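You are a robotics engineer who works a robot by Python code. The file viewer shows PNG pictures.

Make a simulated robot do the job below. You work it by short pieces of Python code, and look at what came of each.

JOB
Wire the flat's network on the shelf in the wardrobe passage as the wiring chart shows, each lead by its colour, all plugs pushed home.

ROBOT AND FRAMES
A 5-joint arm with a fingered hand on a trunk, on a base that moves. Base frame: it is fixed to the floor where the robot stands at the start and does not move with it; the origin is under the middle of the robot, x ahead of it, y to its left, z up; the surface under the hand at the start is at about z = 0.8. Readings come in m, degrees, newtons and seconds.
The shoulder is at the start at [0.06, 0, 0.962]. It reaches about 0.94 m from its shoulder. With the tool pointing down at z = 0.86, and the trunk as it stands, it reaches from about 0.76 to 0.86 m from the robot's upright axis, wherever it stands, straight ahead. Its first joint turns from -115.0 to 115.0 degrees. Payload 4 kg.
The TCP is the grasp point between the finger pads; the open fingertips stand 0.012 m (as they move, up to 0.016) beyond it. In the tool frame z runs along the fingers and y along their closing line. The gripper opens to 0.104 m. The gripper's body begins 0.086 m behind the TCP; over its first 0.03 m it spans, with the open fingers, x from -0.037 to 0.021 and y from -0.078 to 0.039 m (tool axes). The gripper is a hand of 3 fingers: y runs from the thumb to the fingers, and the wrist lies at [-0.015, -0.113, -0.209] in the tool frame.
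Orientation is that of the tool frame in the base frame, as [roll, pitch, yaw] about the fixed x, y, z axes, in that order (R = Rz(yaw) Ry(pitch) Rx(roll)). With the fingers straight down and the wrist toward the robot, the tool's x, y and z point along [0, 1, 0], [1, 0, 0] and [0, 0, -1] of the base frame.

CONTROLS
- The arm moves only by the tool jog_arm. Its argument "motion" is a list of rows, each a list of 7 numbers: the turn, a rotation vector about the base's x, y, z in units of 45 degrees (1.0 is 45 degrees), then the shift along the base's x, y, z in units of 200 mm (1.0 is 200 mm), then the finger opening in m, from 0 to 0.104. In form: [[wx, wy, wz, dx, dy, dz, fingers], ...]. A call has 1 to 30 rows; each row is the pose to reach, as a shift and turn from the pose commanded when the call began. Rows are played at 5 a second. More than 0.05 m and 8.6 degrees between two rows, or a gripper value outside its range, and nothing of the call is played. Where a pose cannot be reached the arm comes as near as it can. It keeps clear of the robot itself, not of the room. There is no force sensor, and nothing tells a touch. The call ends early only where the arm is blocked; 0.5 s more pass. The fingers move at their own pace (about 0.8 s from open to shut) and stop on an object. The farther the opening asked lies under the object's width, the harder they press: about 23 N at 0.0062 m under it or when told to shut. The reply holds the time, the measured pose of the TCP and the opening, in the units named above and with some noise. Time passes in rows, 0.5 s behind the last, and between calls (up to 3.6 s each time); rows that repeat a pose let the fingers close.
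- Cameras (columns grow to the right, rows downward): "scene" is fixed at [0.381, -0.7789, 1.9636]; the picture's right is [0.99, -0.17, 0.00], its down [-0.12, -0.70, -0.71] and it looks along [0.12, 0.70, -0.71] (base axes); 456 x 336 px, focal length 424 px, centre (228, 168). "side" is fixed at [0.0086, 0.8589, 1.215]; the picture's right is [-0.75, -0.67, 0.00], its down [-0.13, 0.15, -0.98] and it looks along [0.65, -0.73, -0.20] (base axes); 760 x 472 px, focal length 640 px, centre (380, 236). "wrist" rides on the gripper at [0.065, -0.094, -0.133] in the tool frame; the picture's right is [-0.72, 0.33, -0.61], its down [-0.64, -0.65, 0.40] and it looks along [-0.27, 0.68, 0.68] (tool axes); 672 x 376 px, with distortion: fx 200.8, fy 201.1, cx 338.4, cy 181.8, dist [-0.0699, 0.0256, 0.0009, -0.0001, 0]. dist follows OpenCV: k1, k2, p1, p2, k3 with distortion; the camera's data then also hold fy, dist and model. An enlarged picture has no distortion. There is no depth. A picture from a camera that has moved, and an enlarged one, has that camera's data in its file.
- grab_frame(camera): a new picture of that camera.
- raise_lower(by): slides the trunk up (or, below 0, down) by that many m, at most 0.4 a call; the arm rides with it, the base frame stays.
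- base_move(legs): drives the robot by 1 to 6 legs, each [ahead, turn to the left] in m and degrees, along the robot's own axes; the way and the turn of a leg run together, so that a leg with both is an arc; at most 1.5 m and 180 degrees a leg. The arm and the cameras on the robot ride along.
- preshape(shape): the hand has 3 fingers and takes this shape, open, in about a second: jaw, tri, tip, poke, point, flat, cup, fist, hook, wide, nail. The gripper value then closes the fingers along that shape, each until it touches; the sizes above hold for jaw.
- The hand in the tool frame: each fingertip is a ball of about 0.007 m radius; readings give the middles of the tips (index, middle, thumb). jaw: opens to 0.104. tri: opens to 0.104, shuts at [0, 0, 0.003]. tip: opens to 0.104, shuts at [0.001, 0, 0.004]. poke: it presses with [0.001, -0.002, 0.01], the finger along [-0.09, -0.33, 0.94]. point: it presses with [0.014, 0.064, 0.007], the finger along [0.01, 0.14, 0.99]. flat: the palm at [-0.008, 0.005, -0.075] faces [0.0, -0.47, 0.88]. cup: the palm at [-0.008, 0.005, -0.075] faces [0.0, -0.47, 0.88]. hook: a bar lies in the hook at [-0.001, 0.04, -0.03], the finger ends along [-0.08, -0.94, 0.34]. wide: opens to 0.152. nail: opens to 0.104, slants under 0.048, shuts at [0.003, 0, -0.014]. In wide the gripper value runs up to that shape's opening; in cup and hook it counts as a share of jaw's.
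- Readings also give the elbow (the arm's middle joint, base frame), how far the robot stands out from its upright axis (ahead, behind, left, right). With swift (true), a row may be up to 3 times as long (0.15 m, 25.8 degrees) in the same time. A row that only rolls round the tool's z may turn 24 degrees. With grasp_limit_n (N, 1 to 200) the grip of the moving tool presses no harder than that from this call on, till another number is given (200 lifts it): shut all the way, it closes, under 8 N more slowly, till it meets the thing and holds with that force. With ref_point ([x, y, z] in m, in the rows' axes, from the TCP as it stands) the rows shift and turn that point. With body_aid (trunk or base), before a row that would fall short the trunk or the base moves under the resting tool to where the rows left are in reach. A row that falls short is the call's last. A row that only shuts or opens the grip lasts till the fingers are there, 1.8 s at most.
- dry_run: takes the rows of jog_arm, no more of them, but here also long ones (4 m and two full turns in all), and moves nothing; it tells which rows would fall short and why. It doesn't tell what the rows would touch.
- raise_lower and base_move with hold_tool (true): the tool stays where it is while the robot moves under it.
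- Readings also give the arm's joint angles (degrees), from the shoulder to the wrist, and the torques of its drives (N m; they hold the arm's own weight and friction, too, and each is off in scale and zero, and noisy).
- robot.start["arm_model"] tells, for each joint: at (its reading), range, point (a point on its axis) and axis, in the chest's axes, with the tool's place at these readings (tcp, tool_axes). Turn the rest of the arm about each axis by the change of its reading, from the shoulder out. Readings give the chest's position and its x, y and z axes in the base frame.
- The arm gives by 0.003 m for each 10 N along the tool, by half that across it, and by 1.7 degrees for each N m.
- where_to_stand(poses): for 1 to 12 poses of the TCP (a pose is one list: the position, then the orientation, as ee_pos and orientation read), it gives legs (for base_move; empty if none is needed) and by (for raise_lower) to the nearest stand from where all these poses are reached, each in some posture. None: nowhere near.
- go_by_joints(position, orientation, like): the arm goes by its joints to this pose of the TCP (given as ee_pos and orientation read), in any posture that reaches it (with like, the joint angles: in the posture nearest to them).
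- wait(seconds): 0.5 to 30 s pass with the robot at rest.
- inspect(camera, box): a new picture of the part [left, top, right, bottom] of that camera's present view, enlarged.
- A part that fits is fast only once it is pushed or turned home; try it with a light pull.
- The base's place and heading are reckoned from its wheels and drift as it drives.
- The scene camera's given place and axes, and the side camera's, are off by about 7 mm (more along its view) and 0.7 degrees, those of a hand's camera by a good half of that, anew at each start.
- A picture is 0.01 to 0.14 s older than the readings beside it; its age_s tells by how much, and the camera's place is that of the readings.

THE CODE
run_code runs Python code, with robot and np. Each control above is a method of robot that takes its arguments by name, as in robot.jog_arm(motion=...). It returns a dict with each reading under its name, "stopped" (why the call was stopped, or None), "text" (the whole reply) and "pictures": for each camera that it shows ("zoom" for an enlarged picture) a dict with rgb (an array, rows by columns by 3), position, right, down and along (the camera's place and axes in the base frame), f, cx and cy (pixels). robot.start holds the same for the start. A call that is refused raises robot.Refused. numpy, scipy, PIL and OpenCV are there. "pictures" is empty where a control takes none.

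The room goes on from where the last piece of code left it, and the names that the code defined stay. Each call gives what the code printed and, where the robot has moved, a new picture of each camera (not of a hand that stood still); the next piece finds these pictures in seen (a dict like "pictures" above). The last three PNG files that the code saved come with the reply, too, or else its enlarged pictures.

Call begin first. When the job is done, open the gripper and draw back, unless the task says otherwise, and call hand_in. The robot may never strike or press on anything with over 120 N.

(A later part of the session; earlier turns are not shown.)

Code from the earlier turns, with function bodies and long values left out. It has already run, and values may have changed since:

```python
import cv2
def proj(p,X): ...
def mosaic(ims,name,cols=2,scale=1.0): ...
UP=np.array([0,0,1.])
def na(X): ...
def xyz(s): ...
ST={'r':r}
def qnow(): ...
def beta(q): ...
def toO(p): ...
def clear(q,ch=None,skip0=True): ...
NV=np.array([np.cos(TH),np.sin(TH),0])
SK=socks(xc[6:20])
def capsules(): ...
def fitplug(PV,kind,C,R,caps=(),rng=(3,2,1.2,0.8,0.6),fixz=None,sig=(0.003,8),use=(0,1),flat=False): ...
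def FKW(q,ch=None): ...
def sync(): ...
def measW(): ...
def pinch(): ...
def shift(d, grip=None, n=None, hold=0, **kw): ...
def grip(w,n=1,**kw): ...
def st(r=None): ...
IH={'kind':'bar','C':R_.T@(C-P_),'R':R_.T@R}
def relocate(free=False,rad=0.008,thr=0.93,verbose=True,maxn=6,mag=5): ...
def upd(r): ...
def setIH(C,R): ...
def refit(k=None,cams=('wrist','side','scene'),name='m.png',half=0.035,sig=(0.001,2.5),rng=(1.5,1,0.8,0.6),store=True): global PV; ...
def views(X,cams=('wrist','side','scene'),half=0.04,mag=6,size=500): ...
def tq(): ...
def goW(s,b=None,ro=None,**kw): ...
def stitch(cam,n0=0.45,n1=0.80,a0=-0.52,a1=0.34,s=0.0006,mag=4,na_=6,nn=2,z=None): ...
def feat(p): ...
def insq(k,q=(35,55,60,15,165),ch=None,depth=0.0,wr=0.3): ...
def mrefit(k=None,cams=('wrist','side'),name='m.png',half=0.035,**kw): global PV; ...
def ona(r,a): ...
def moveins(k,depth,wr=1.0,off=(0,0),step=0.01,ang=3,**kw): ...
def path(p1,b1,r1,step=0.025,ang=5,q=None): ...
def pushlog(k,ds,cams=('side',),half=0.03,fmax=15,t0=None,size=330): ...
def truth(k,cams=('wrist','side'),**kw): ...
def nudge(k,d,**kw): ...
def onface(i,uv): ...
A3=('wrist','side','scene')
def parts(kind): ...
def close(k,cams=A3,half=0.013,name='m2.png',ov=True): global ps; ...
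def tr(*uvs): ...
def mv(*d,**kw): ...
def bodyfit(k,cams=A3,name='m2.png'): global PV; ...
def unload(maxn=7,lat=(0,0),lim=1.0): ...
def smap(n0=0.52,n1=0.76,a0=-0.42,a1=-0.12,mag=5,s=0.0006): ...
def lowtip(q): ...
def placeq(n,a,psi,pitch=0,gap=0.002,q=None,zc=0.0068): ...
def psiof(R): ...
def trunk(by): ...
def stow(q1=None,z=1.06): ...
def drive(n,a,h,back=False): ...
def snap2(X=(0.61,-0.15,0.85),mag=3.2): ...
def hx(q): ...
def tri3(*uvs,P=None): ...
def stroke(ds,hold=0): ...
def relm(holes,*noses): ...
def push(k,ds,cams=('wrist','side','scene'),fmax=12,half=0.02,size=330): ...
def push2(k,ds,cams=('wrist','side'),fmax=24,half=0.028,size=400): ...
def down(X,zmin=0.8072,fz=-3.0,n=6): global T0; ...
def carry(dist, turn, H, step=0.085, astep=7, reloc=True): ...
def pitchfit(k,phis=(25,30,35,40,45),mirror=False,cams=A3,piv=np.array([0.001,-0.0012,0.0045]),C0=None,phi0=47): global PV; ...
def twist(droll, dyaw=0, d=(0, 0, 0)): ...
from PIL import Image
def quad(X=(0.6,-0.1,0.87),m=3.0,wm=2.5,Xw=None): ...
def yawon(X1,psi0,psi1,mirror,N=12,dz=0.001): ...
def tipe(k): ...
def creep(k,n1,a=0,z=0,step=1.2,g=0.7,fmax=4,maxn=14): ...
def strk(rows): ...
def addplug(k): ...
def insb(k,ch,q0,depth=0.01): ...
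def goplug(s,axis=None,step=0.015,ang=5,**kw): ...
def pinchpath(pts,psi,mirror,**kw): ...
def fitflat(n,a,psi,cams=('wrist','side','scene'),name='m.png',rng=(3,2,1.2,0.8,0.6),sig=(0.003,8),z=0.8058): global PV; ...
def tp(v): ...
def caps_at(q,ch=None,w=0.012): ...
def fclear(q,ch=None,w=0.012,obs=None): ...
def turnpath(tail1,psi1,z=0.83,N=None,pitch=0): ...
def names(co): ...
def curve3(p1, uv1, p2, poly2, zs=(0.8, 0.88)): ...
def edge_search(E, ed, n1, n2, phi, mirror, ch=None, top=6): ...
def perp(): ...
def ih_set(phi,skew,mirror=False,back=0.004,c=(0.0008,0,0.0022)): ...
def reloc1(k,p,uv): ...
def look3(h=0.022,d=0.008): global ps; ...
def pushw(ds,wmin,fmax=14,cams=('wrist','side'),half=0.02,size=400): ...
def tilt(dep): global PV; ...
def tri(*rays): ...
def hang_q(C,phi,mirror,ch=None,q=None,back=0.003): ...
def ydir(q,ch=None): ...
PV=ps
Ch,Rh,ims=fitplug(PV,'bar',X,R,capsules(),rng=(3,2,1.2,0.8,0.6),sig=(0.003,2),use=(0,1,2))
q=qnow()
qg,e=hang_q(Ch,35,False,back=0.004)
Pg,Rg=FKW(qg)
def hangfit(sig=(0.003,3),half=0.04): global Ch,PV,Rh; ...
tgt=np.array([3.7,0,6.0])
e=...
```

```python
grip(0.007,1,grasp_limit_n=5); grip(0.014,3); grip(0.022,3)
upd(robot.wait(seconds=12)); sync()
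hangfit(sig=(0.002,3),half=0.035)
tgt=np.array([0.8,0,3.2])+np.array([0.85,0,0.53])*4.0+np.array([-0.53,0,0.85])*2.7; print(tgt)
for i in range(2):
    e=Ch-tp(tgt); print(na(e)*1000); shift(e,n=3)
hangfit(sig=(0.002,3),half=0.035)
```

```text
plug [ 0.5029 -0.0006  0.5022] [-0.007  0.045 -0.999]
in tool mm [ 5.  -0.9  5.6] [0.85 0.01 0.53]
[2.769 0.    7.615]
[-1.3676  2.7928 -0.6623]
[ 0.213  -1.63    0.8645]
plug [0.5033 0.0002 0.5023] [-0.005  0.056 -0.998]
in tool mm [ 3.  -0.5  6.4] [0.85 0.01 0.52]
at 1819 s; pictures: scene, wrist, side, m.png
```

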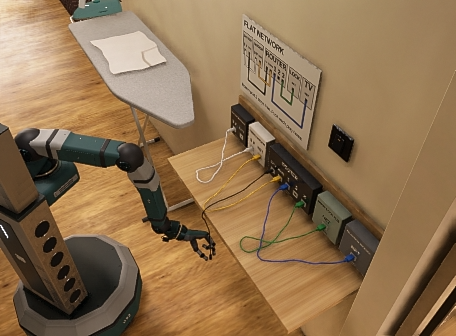

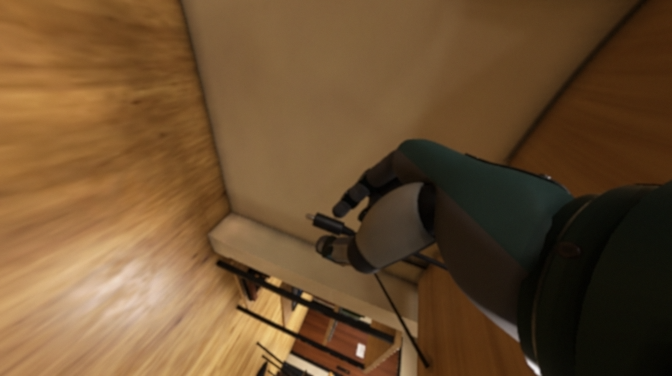

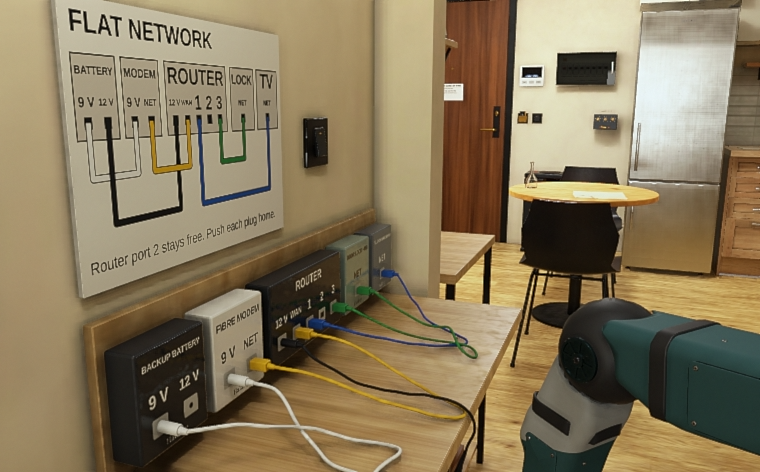

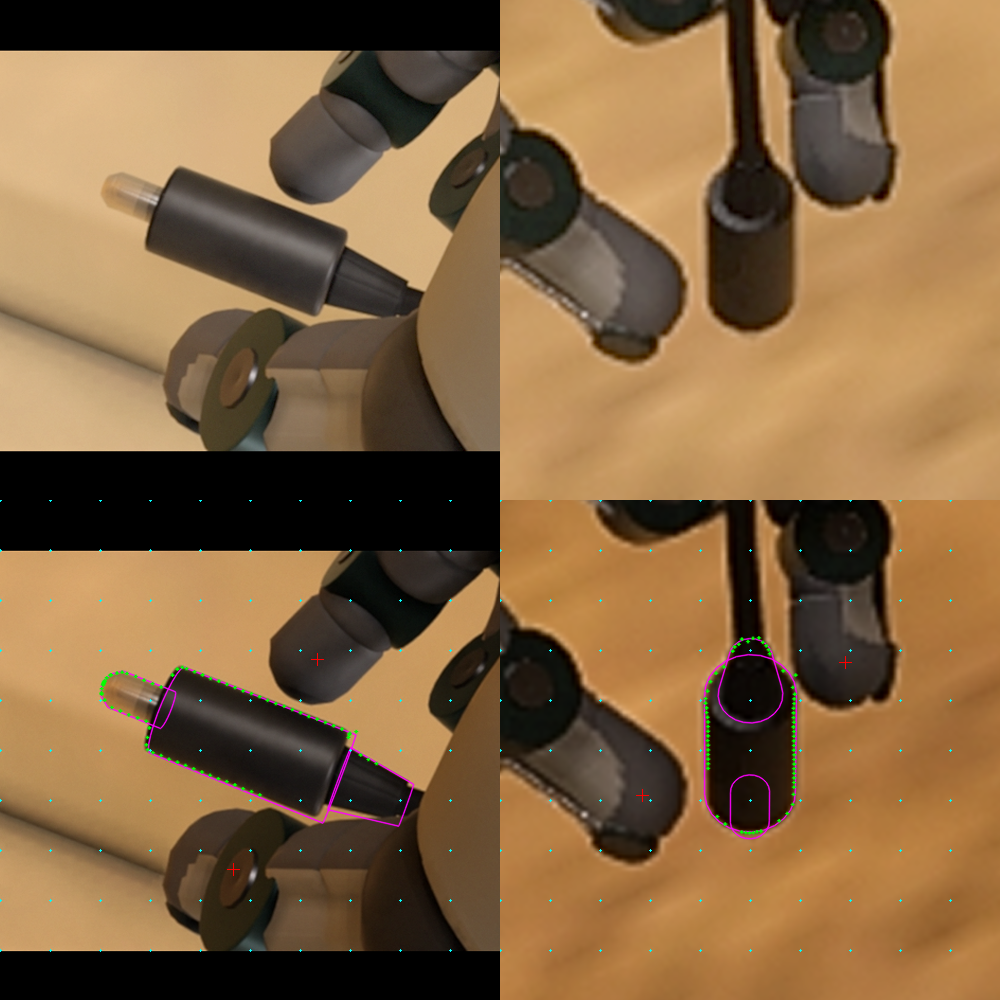

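```python
grip(0.016,3); grip(0,grasp_limit_n=5); st()
setIH(Ch,Rh); refit(cams=('wrist','scene'),sig=(0.002,6),rng=(3,2,1.2,0.8,0.6)); perp()
grip(0,grasp_limit_n=13); st(); refit(cams=('wrist','scene'),sig=(0.002,6),rng=(3,2,1.2,0.8,0.6)); perp()
```

```text
pinch [0.5036 0.     0.5061] w 0.0082 tips [[1.5, 11.9, 4.5], [0.8, -11.0, 3.2]] tq [ -0.11 -13.9   -2.79  -1.05   0.02] 
n,a,z [0.5033 0.0002 0.5023] psi 95.5 pitch 86.8 roll -58.6 | in hand: C [ 3.2 -0.2  6.5] phi 31.6 skew 0.4
n,a,z [0.5033 0.0004 0.5019] psi 106.1 pitch 86.7 roll -42.6 | in hand: C [ 3.7 -0.2  6.5] phi 31.5 skew -0.2
offset mm 1.0, centre ahead of tips 3.5
pinch [0.5036 0.     0.5061] w 0.0073 tips [[1.3, 11.2, 2.7], [-1.1, -11.9, 3.0]] tq [ -0.05 -13.84  -2.9   -1.03   0.03] 
n,a,z [0.5028 0.0002 0.5021] psi 154.6 pitch 84.2 roll -4.0 | in hand: C [ 3.4 -0.8  6.5] phi 31.5 skew -4.6
offset mm 1.4, centre ahead of tips 4.8
at 1822 s; pictures: scene, wrist, side, m.png
```

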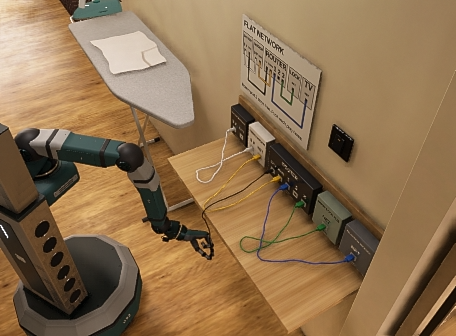

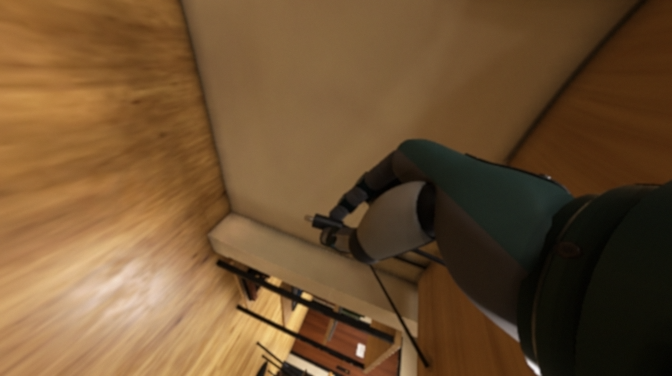

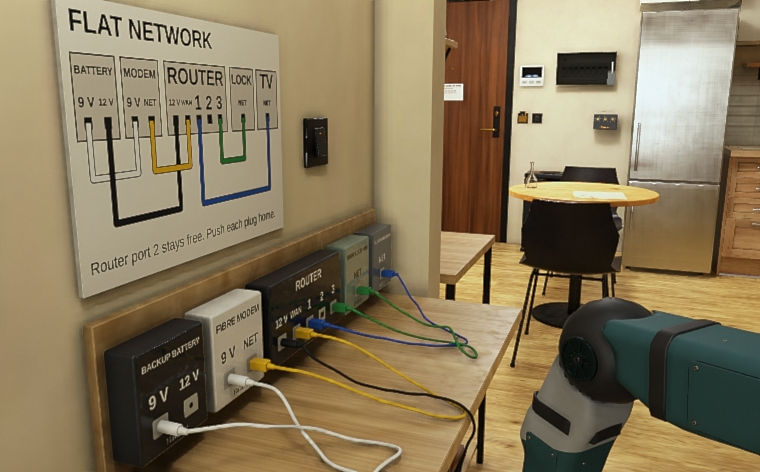

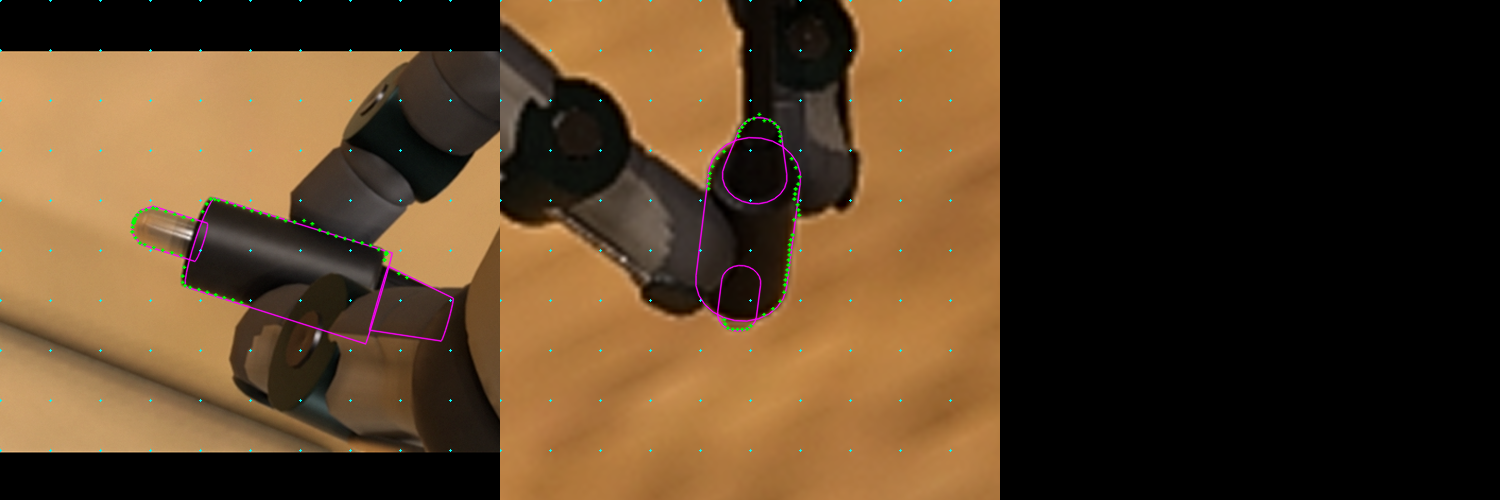

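```python
Wp=[((0.44,0.02,0.55),30,-60),((0.37,0.02,0.66),40,-42),((0.34,0.02,0.80),52,-15),((0.38,0.06,0.91),55,10)]
q=qnow()
for s,b,ro in Wp:
    qs=path(toO(xyz(s)),b,ro,0.02,5,q); q=qs[-1]; print(q.round(0),min(clear(x) for x in qs))
for s,b,ro in Wp[:3]:
    goW(s,b,ro,step=0.015,ang=4); st()
```

```text
[ 72.  75. 106. -62. -60.] (np.float64(0.0837), 'fore', 'shelf')
[ 78.  50. 126. -46. -42.] (np.float64(0.0679), 'h4', 'shelf')
[ 83.  23. 128.  -9. -15.] (np.float64(0.0637), 'h4', 'shelf')
[ 78.   8. 124.  13.  10.] (np.float64(0.1138), 'h1', 'shelf')
pinch [0.4419 0.0178 0.5489] w 0.0073 tips [[1.3, 11.2, 2.7], [-0.4, -11.2, 3.7]] tq [  0.19 -12.85  -2.16  -0.96  -0.05] 
pinch [0.3689 0.0169 0.6545] w 0.0073 tips [[1.3, 11.2, 2.7], [1.5, -10.8, 2.8]] tq [  0.38 -11.46  -3.01  -0.95   0.03] 
pinch [0.3388 0.0172 0.7957] w 0.0073 tips [[1.3, 11.2, 2.7], [1.5, -10.8, 2.8]] tq [ 0.08 -9.79 -5.92 -0.74  0.04]
at 1829 s; pictures: scene, wrist, side
```

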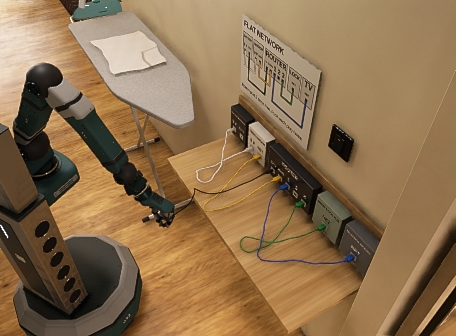

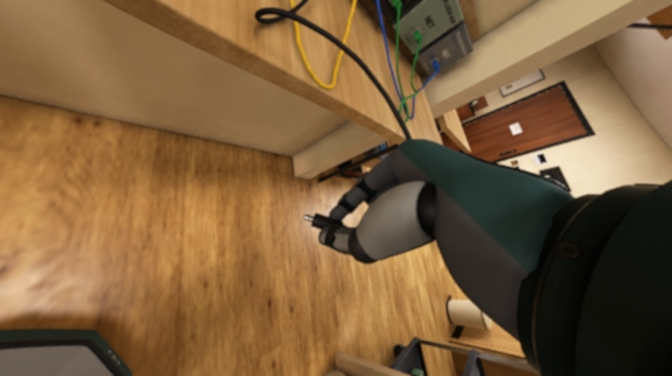

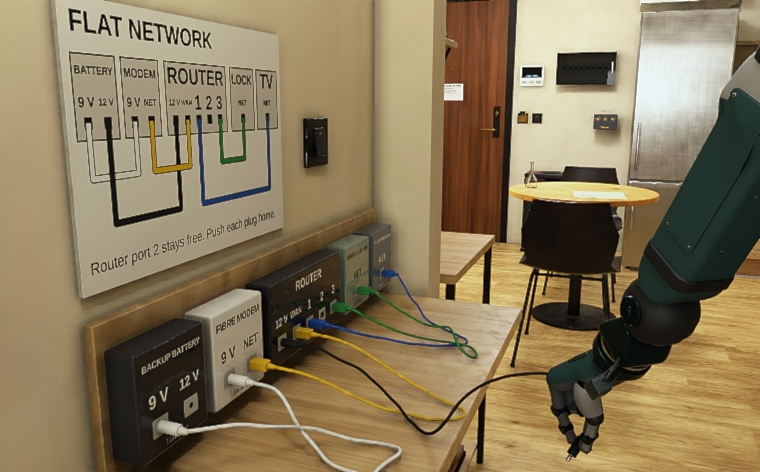

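```python
ps=views(pinch()+UP*0.04+NV*0.03,('side','scene'),half=0.11,size=700); mosaic([p['rgb'] for p in ps],'m.png',2)
```

```text
at 1829 s; pictures: m.png
```

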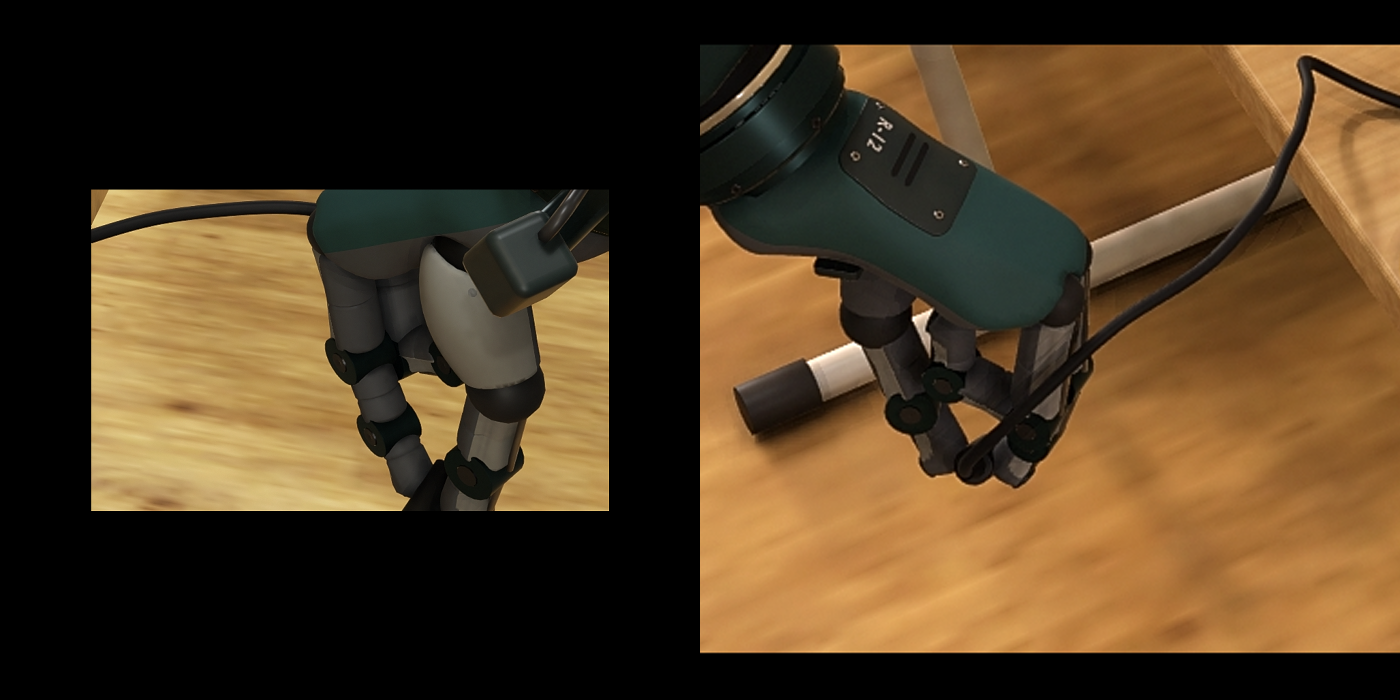

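```python
goW((0.335,0.04,0.90),52,0,step=0.015,ang=4); st(); print(qnow())
goW((0.38,0.14,0.95),52,20,step=0.015,ang=4); st(); print(qnow())
```

```text
pinch [0.3352 0.0413 0.8954] w 0.0064 tips [[1.3, 11.2, 2.7], [-0.9, -11.1, 3.1]] tq [-0.58 -7.03 -8.11 -0.77  0.02] 
[ 83.3   6.3 129.5   6.4   0. ]
pinch [0.3789 0.1417 0.9461] w 0.0064 tips [[1.3, 11.2, 2.7], [-0.9, -11.1, 3.1]] tq [-0.45 -4.71 -8.55 -0.76  0.04] 
[ 72.   -6.2 134.5  13.2  20.1]
at 1833 s; pictures: scene, wrist, side
```

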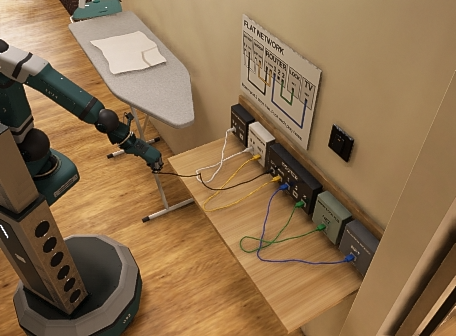

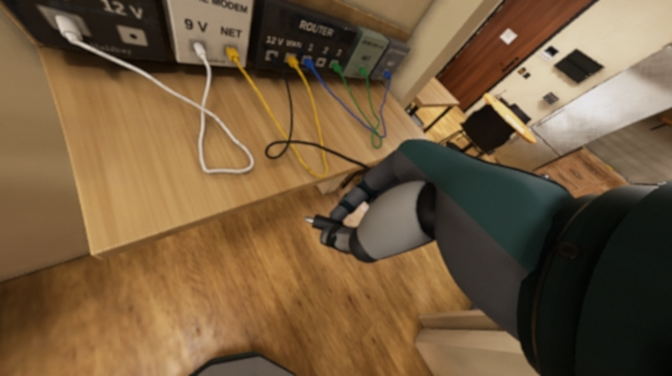

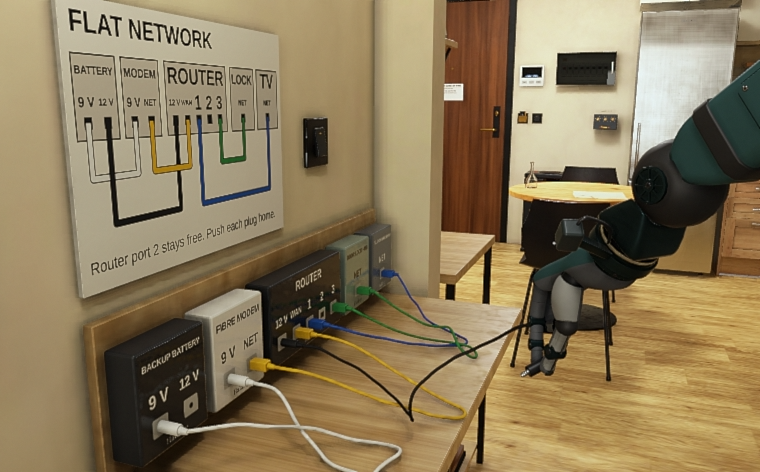

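```python
ps=views(pinch()+UP*0.02,('side','scene'),half=0.09,size=700); mosaic([p['rgb'] for p in ps],'m2.png',2)
refit(sig=(0.002,6),rng=(3,2,1.2,0.8,0.6)); perp()
```

```text
n,a,z [0.3821 0.142  0.9404] psi 35.8 pitch 23.2 roll -48.0 | in hand: C [ 1.6  1.5 10.6] phi 35.6 skew -3.0
offset mm 5.5, centre ahead of tips 5.6
at 1833 s; pictures: m2.png, m.png
```

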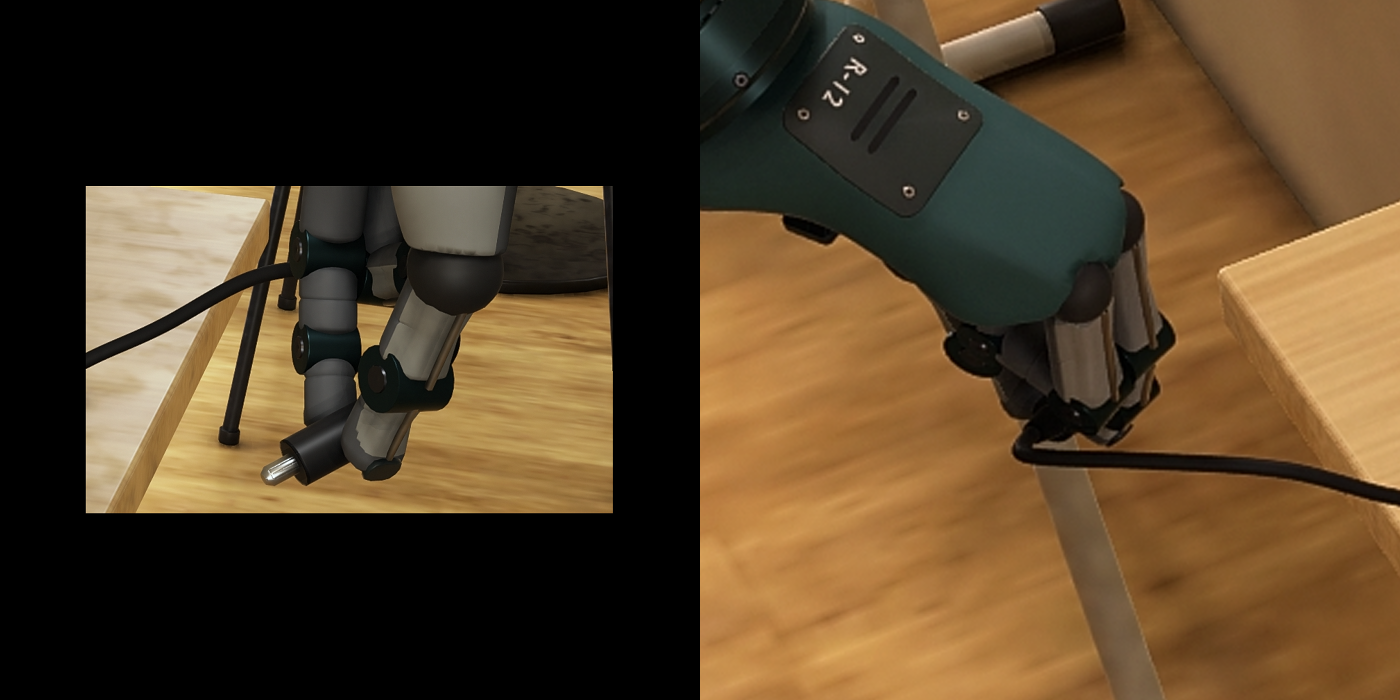

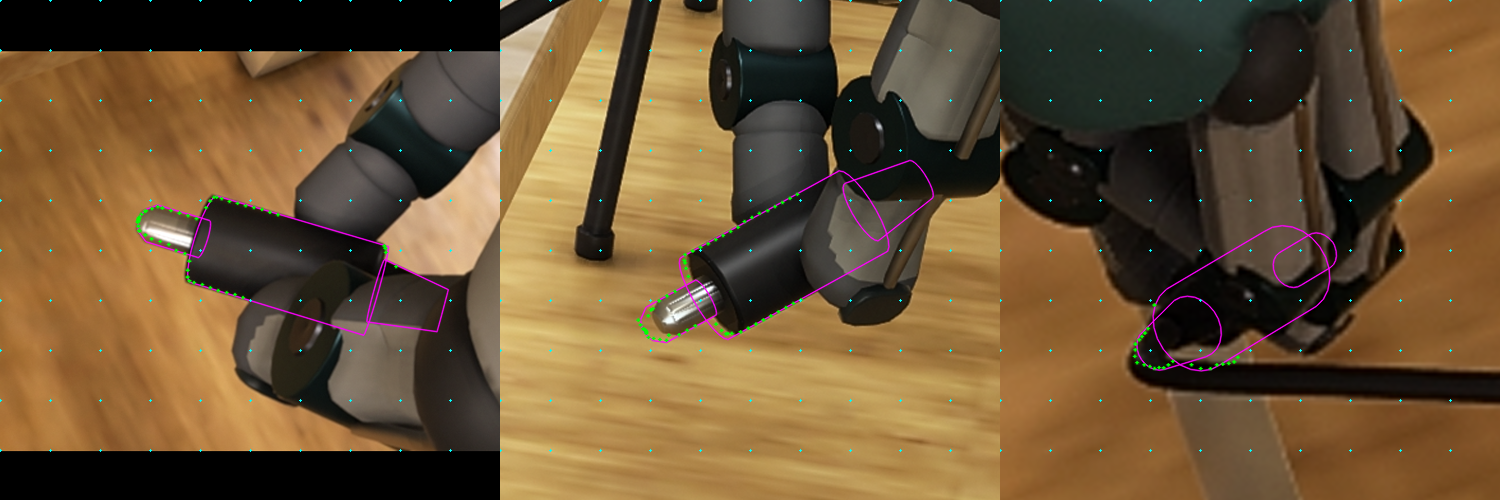

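```python
ih_set(31.5,-4.6,False,back=0,c=(0.0034,-0.0008,0.0065)); perp()
qi,e=insb('B12',None,[48,45,66,40,90],-0.04); print(qi.round(1),e,beta(qi),fclear(qi),clear(qi))
goW((0.45,0.21,0.96),54,45,step=0.015,ang=4); st()
goW((0.54,0.235,0.96),56,70,step=0.015,ang=4); st()
im=stitch('scene',n0=0.40,n1=0.80,a0=-0.12,a1=0.34,s=0.0006,na_=3)
Image.fromarray(np.asarray(im)).save('top2.png')
```

```text
offset mm 1.4, centre ahead of tips 4.7
[48.9 42.5 78.3 36.3 94. ] 1.9605836999622427e-13 67.06350997189512 {} (np.float64(0.0496), 'h1', 'pM9')
pinch [0.4511 0.2113 0.9543] w 0.0064 tips [[1.3, 11.2, 2.7], [-0.9, -11.1, 3.1]] tq [-0.42 -5.73 -8.24 -0.92  0.01] 
pinch [0.5415 0.236  0.9564] w 0.0064 tips [[1.3, 11.2, 2.7], [-0.9, -11.1, 3.1]] tq [-0.19 -8.25 -8.88 -0.72 -0.04]
at 1837 s; pictures: scene, wrist, side, top2.png
```

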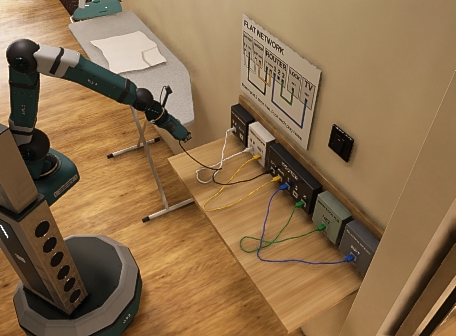

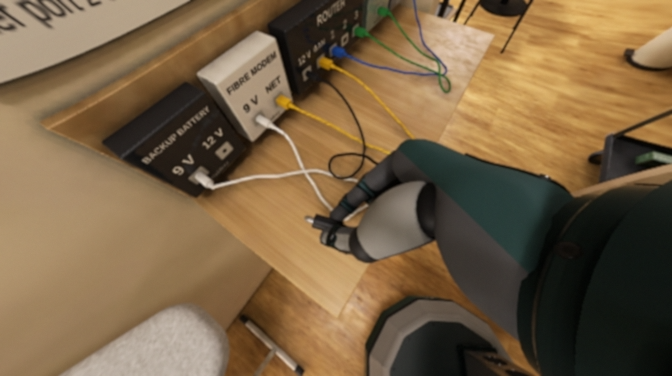

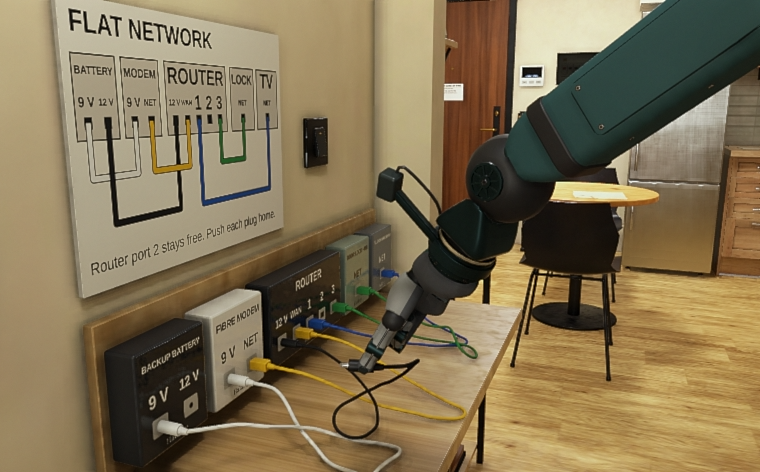

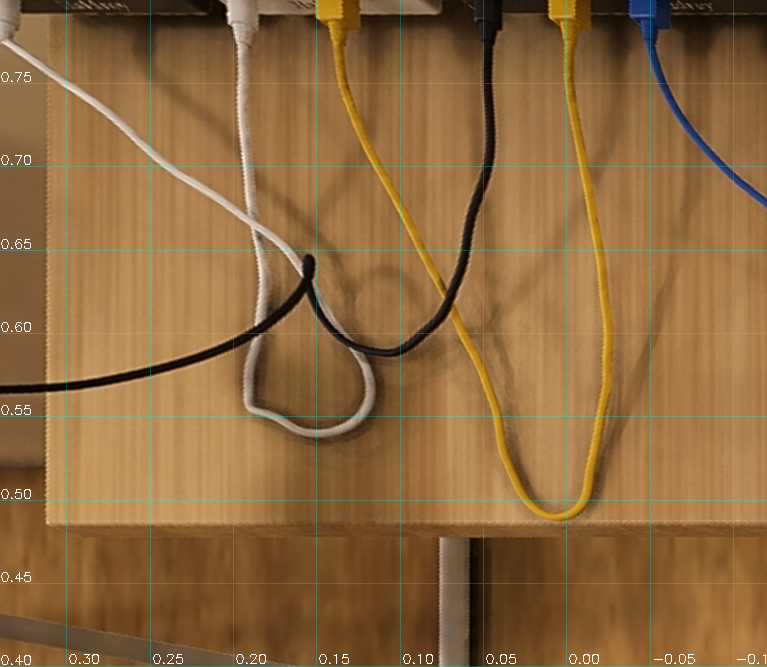

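```python
k='B12'; sk=na(SK[k]); print(sk)
goplug((0.66,sk[1],0.92),step=0.015)
goplug((0.735,sk[1],0.885),step=0.012)
goplug((0.755,sk[1],0.868),step=0.008)
print(relocate(thr=0.86,rad=0.012)); print(relocate(thr=0.86))
refit(k,sig=(0.001,3),rng=(3,2,1.2,0.8,0.6),store=True); perp()
```

```text
[0.7747 0.2213 0.8638]
tip [0.6615 0.2214 0.921 ] q [51.  27.  94.5 35.2 91.5] (np.float64(0.121), 'h1', 'shelf') w 0.0065
tip [0.7362 0.2191 0.8849] q [48.9 41.2 76.9 39.1 93.9] (np.float64(0.0532), 'h1', 'pM9') w 0.0065
tip [0.7535 0.223  0.8684] q [48.2 45.2 72.5 39.5 94.5] (np.float64(0.0356), 'h1', 'pM9') w 0.0065
reloc ['B12'] d(n,a,z) mm [ 1.  -1.   0.1] rot [-0. -0. -0.] res mm 0.01
1
reloc ['B12'] d(n,a,z) mm [ 0.  -0.1 -0.1] rot [-0.  0. -0.] res mm 0.0
1
n,a,z [0.7318 0.2225 0.8661] psi 0.0 pitch 2.5 roll -147.1 | in hand: C [2.5 0.  8.6] phi 33.5 skew -3.0
tip-socket mm [-19.9   1.2   1.2] psi 0.0 pitch 2.5 roll -147.1 w 0.0065 tq [ -0.57 -14.79  -9.21  -0.61  -0.05] tips [[1.3, 11.2, 2.7], [-0.9, -11.1, 3.1]]
offset mm 3.4, centre ahead of tips 5.1
at 1842 s; pictures: scene, wrist, side, m.png
```

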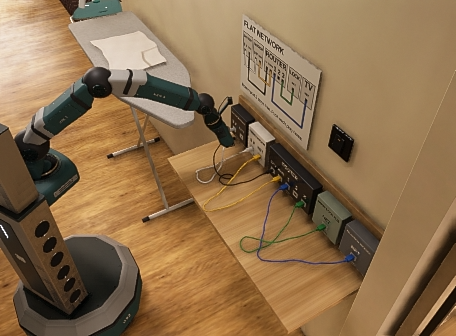

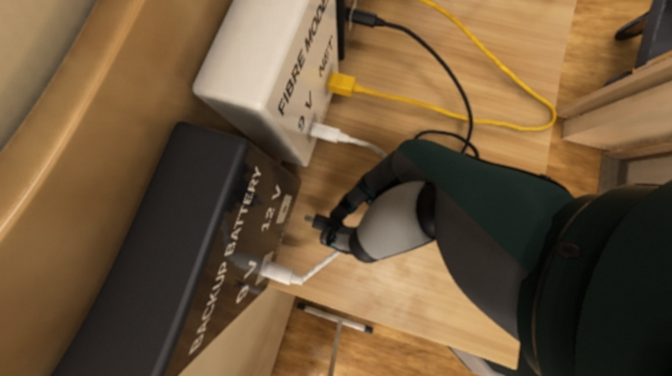

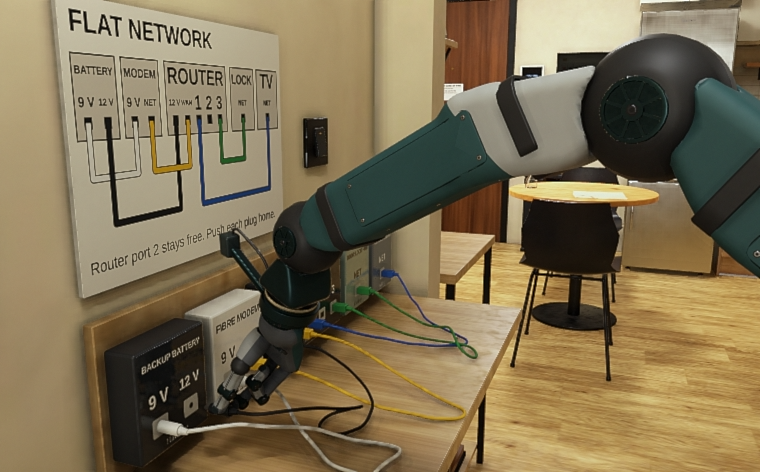

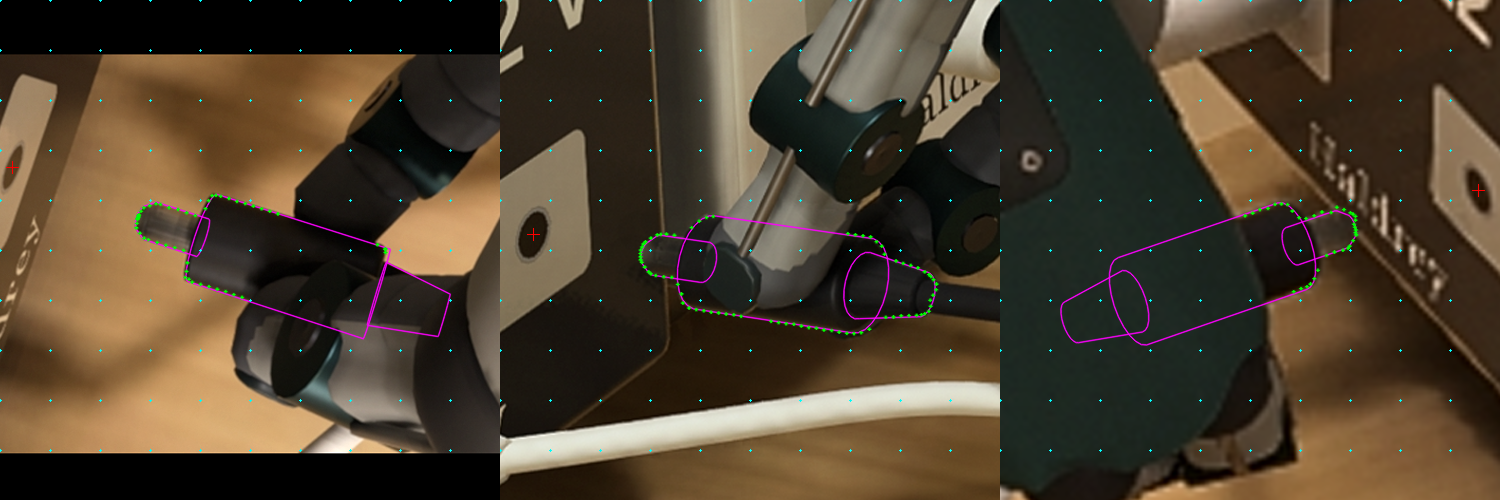

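```python
goplug((sk[0]-0.010,sk[1],sk[2]),step=0.004)
goplug((sk[0]-0.004,sk[1],sk[2]),step=0.003)
T0=np.mean([tq()]+[(upd(robot.wait(seconds=0.5)),tq())[1] for i in range(2)],0); sync()
refit(k,sig=(0.001,2),rng=(2,1.2,0.8,0.6),name='m.png',half=0.03)
close(k); print(A3)
```

```text
tip [0.7661 0.2204 0.8622] q [48.  46.  72.5 36.3 94.8] (np.float64(0.0262), 'h1', 'pM9') w 0.0065
tip [0.769  0.2211 0.8654] q [47.8 46.3 71.8 36.4 94.9] (np.float64(0.0252), 'h1', 'pM9') w 0.0065
n,a,z [0.7463 0.221  0.8646] psi -0.5 pitch -0.7 roll -148.2 | in hand: C [2.4 0.4 9.3] phi 32.9 skew -2.9
tip-socket mm [-5.4 -0.5  1.1] psi -0.5 pitch -0.7 roll -148.2 w 0.0065 tq [ -0.02 -14.62  -8.99  -0.63  -0.07] tips [[1.3, 11.2, 2.7], [-0.9, -11.1, 3.1]]
tip-socket mm [-4.8  1.   1.2] psi -0.5 pitch -0.7 roll -148.2 w 0.0065 tq [ -0.02 -14.62  -8.99  -0.63  -0.07] tips [[1.3, 11.2, 2.7], [-0.9, -11.1, 3.1]]
   F [ 0.2 -0.1 -0.1]
('wrist', 'side', 'scene')
at 1845 s; pictures: scene, wrist, side, m.png, m2.png
```

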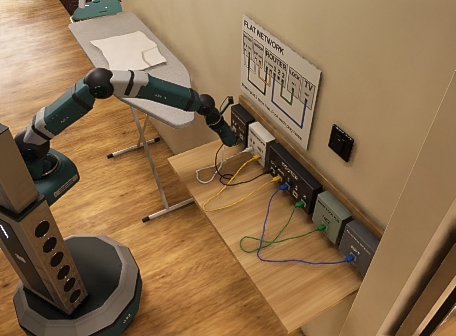

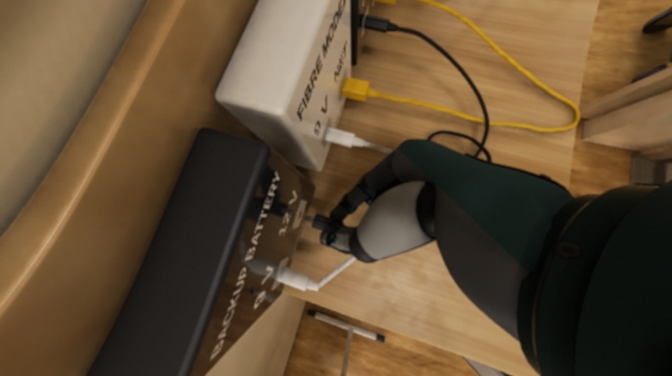

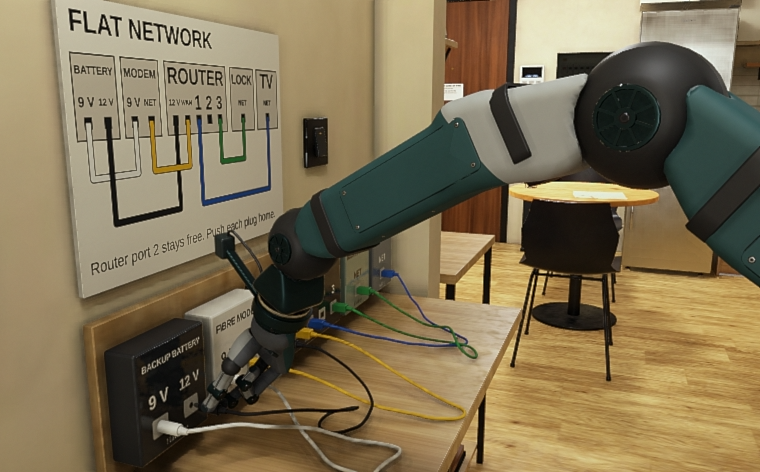

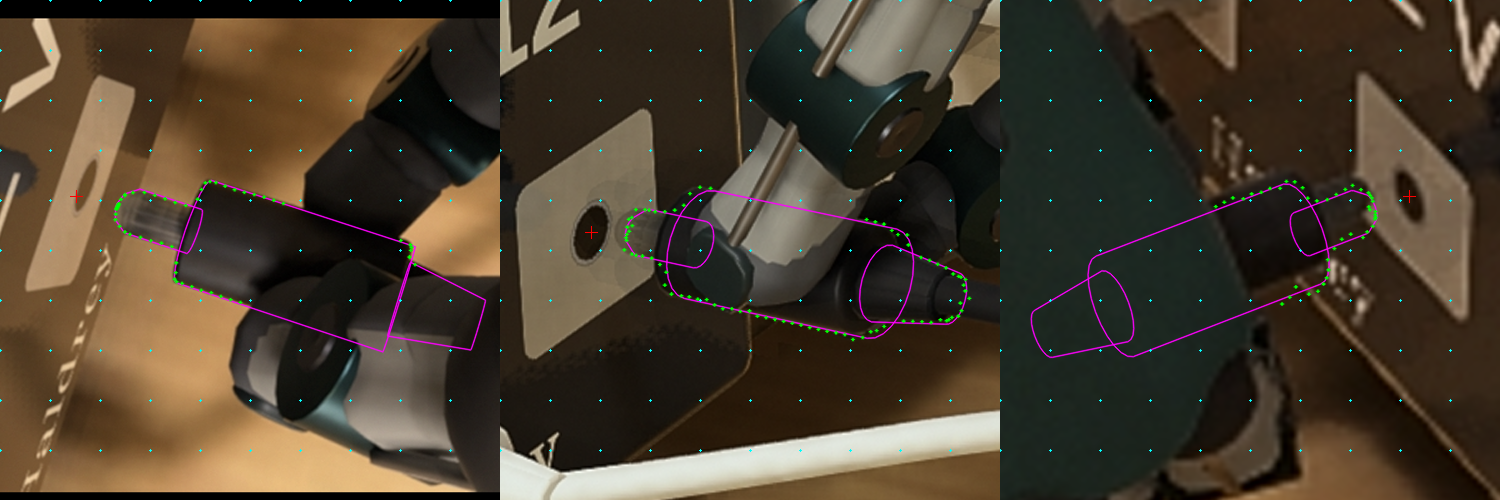

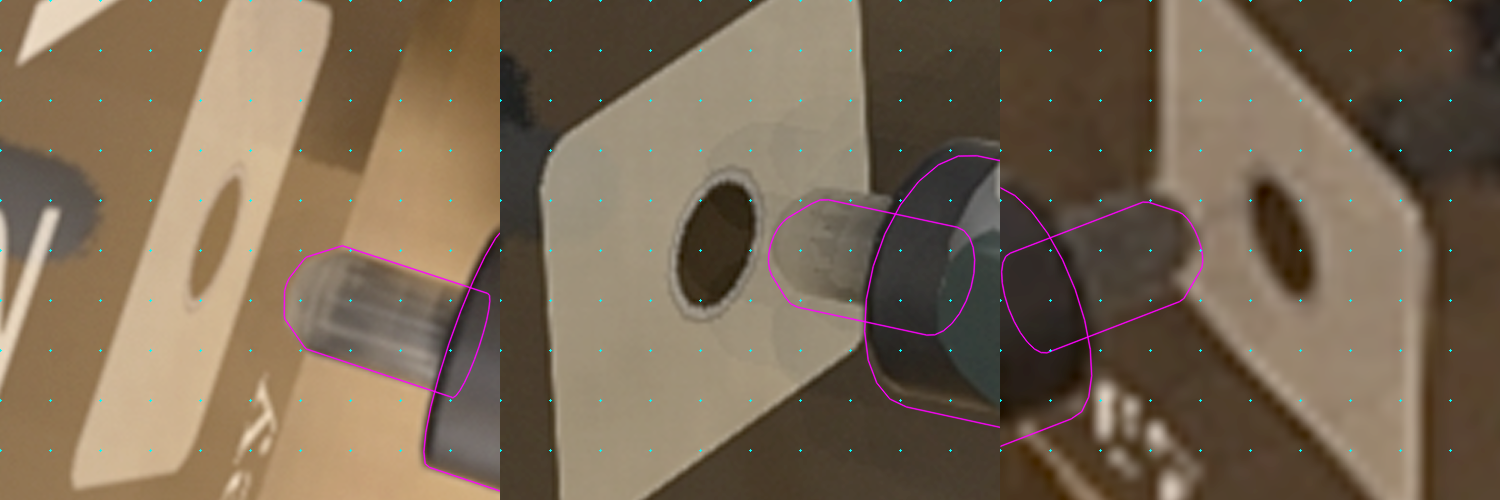

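```python
d=relm([{'C':(216,240)},{'C':(217,244)},{'C':(283,236)}],[(336,298),(323,241),(143,240)])
```

```text
offs [[2.0, 1.0]]
offs [[-1.0, 0.0]]
offs [[0.0, -1.0]]
[-7.62  1.06  2.11] [0.3  0.11 0.27]
mean [-7.62  1.06  2.11]
at 1845 s; pictures: none, as the robot has not moved
```

```python
strk([(0.7,-0.5,-1.0),(1.5,-1.0,-2.0),(1.5,-1.0,-2.0)]); close(k,ov=False)
```

```text
tip-socket mm [-2.9  0.1 -1.9] psi -0.4 pitch -0.6 roll -148.3 w 0.0065 tq [ -0.13 -14.55  -9.08  -0.74  -0.03] tips [[1.3, 11.2, 2.7], [-0.9, -11.1, 3.1]]
   F [ 1.  -0.2 -0.4]
at 1846 s; pictures: scene, wrist, side, m2.png
```

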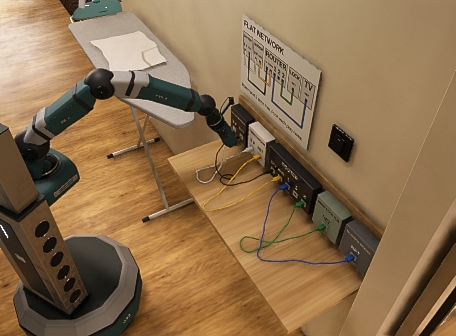

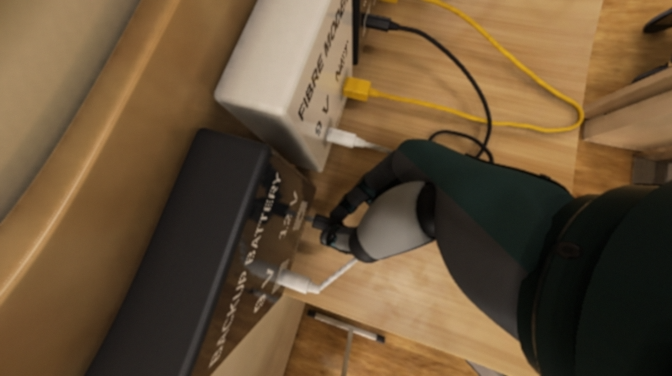

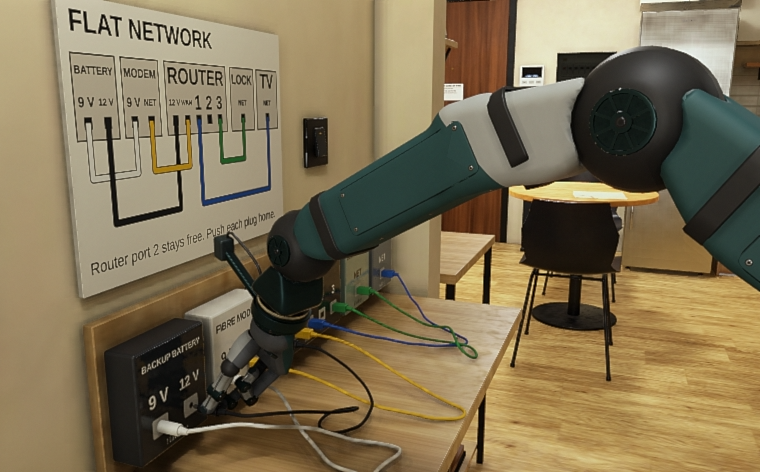

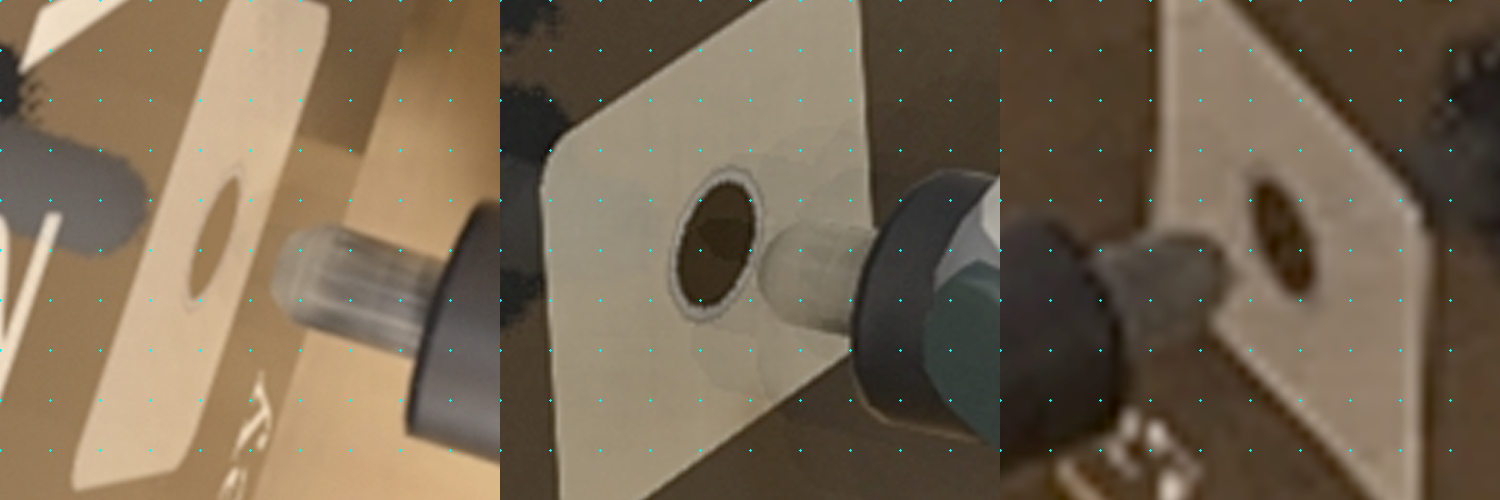

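```python
d=relm([{'C':(215,240)},{'C':(217,244)},{'C':(283,236)}],[(324,275),(313,271),(177,281)])
```

```text
offs [[1.0, 2.0]]
offs [[-1.0, 0.0]]
offs [[0.0, -1.0]]
[-6.13  0.11 -0.42] [0.17 0.08 0.23]
mean [-6.13  0.11 -0.42]
at 1846 s; pictures: none, as the robot has not moved
```

```python
pushw([(2.0,0,0.3),(2.0,0,0.1),(2.0,0,0),(2.0,0,0)],0.003,fmax=8.0)
```

```text
[-27.9   0.3   0.5] F [-0.   0.2  0.1] w 0.0065 [ 1.3 11.2  2.7] [ -0.9 -11.1   3.1]
[-25.9   0.3   1.7] F [1.2 0.7 0.6] w 0.0065 [ 1.3 11.2  2.7] [ -0.9 -11.1   3.1]
[-23.6  -0.2   1.5] F [2.7 0.8 0.4] w 0.0065 [ 1.3 11.2  2.7] [ -0.9 -11.1   3.1]
[-21.7  -0.7   1. ] F [5.5 0.4 0. ] w 0.0065 [ 1.3 11.2  2.7] [ -0.4 -10.2   2.5]
at 1849 s; pictures: scene, wrist, side, m.png
```

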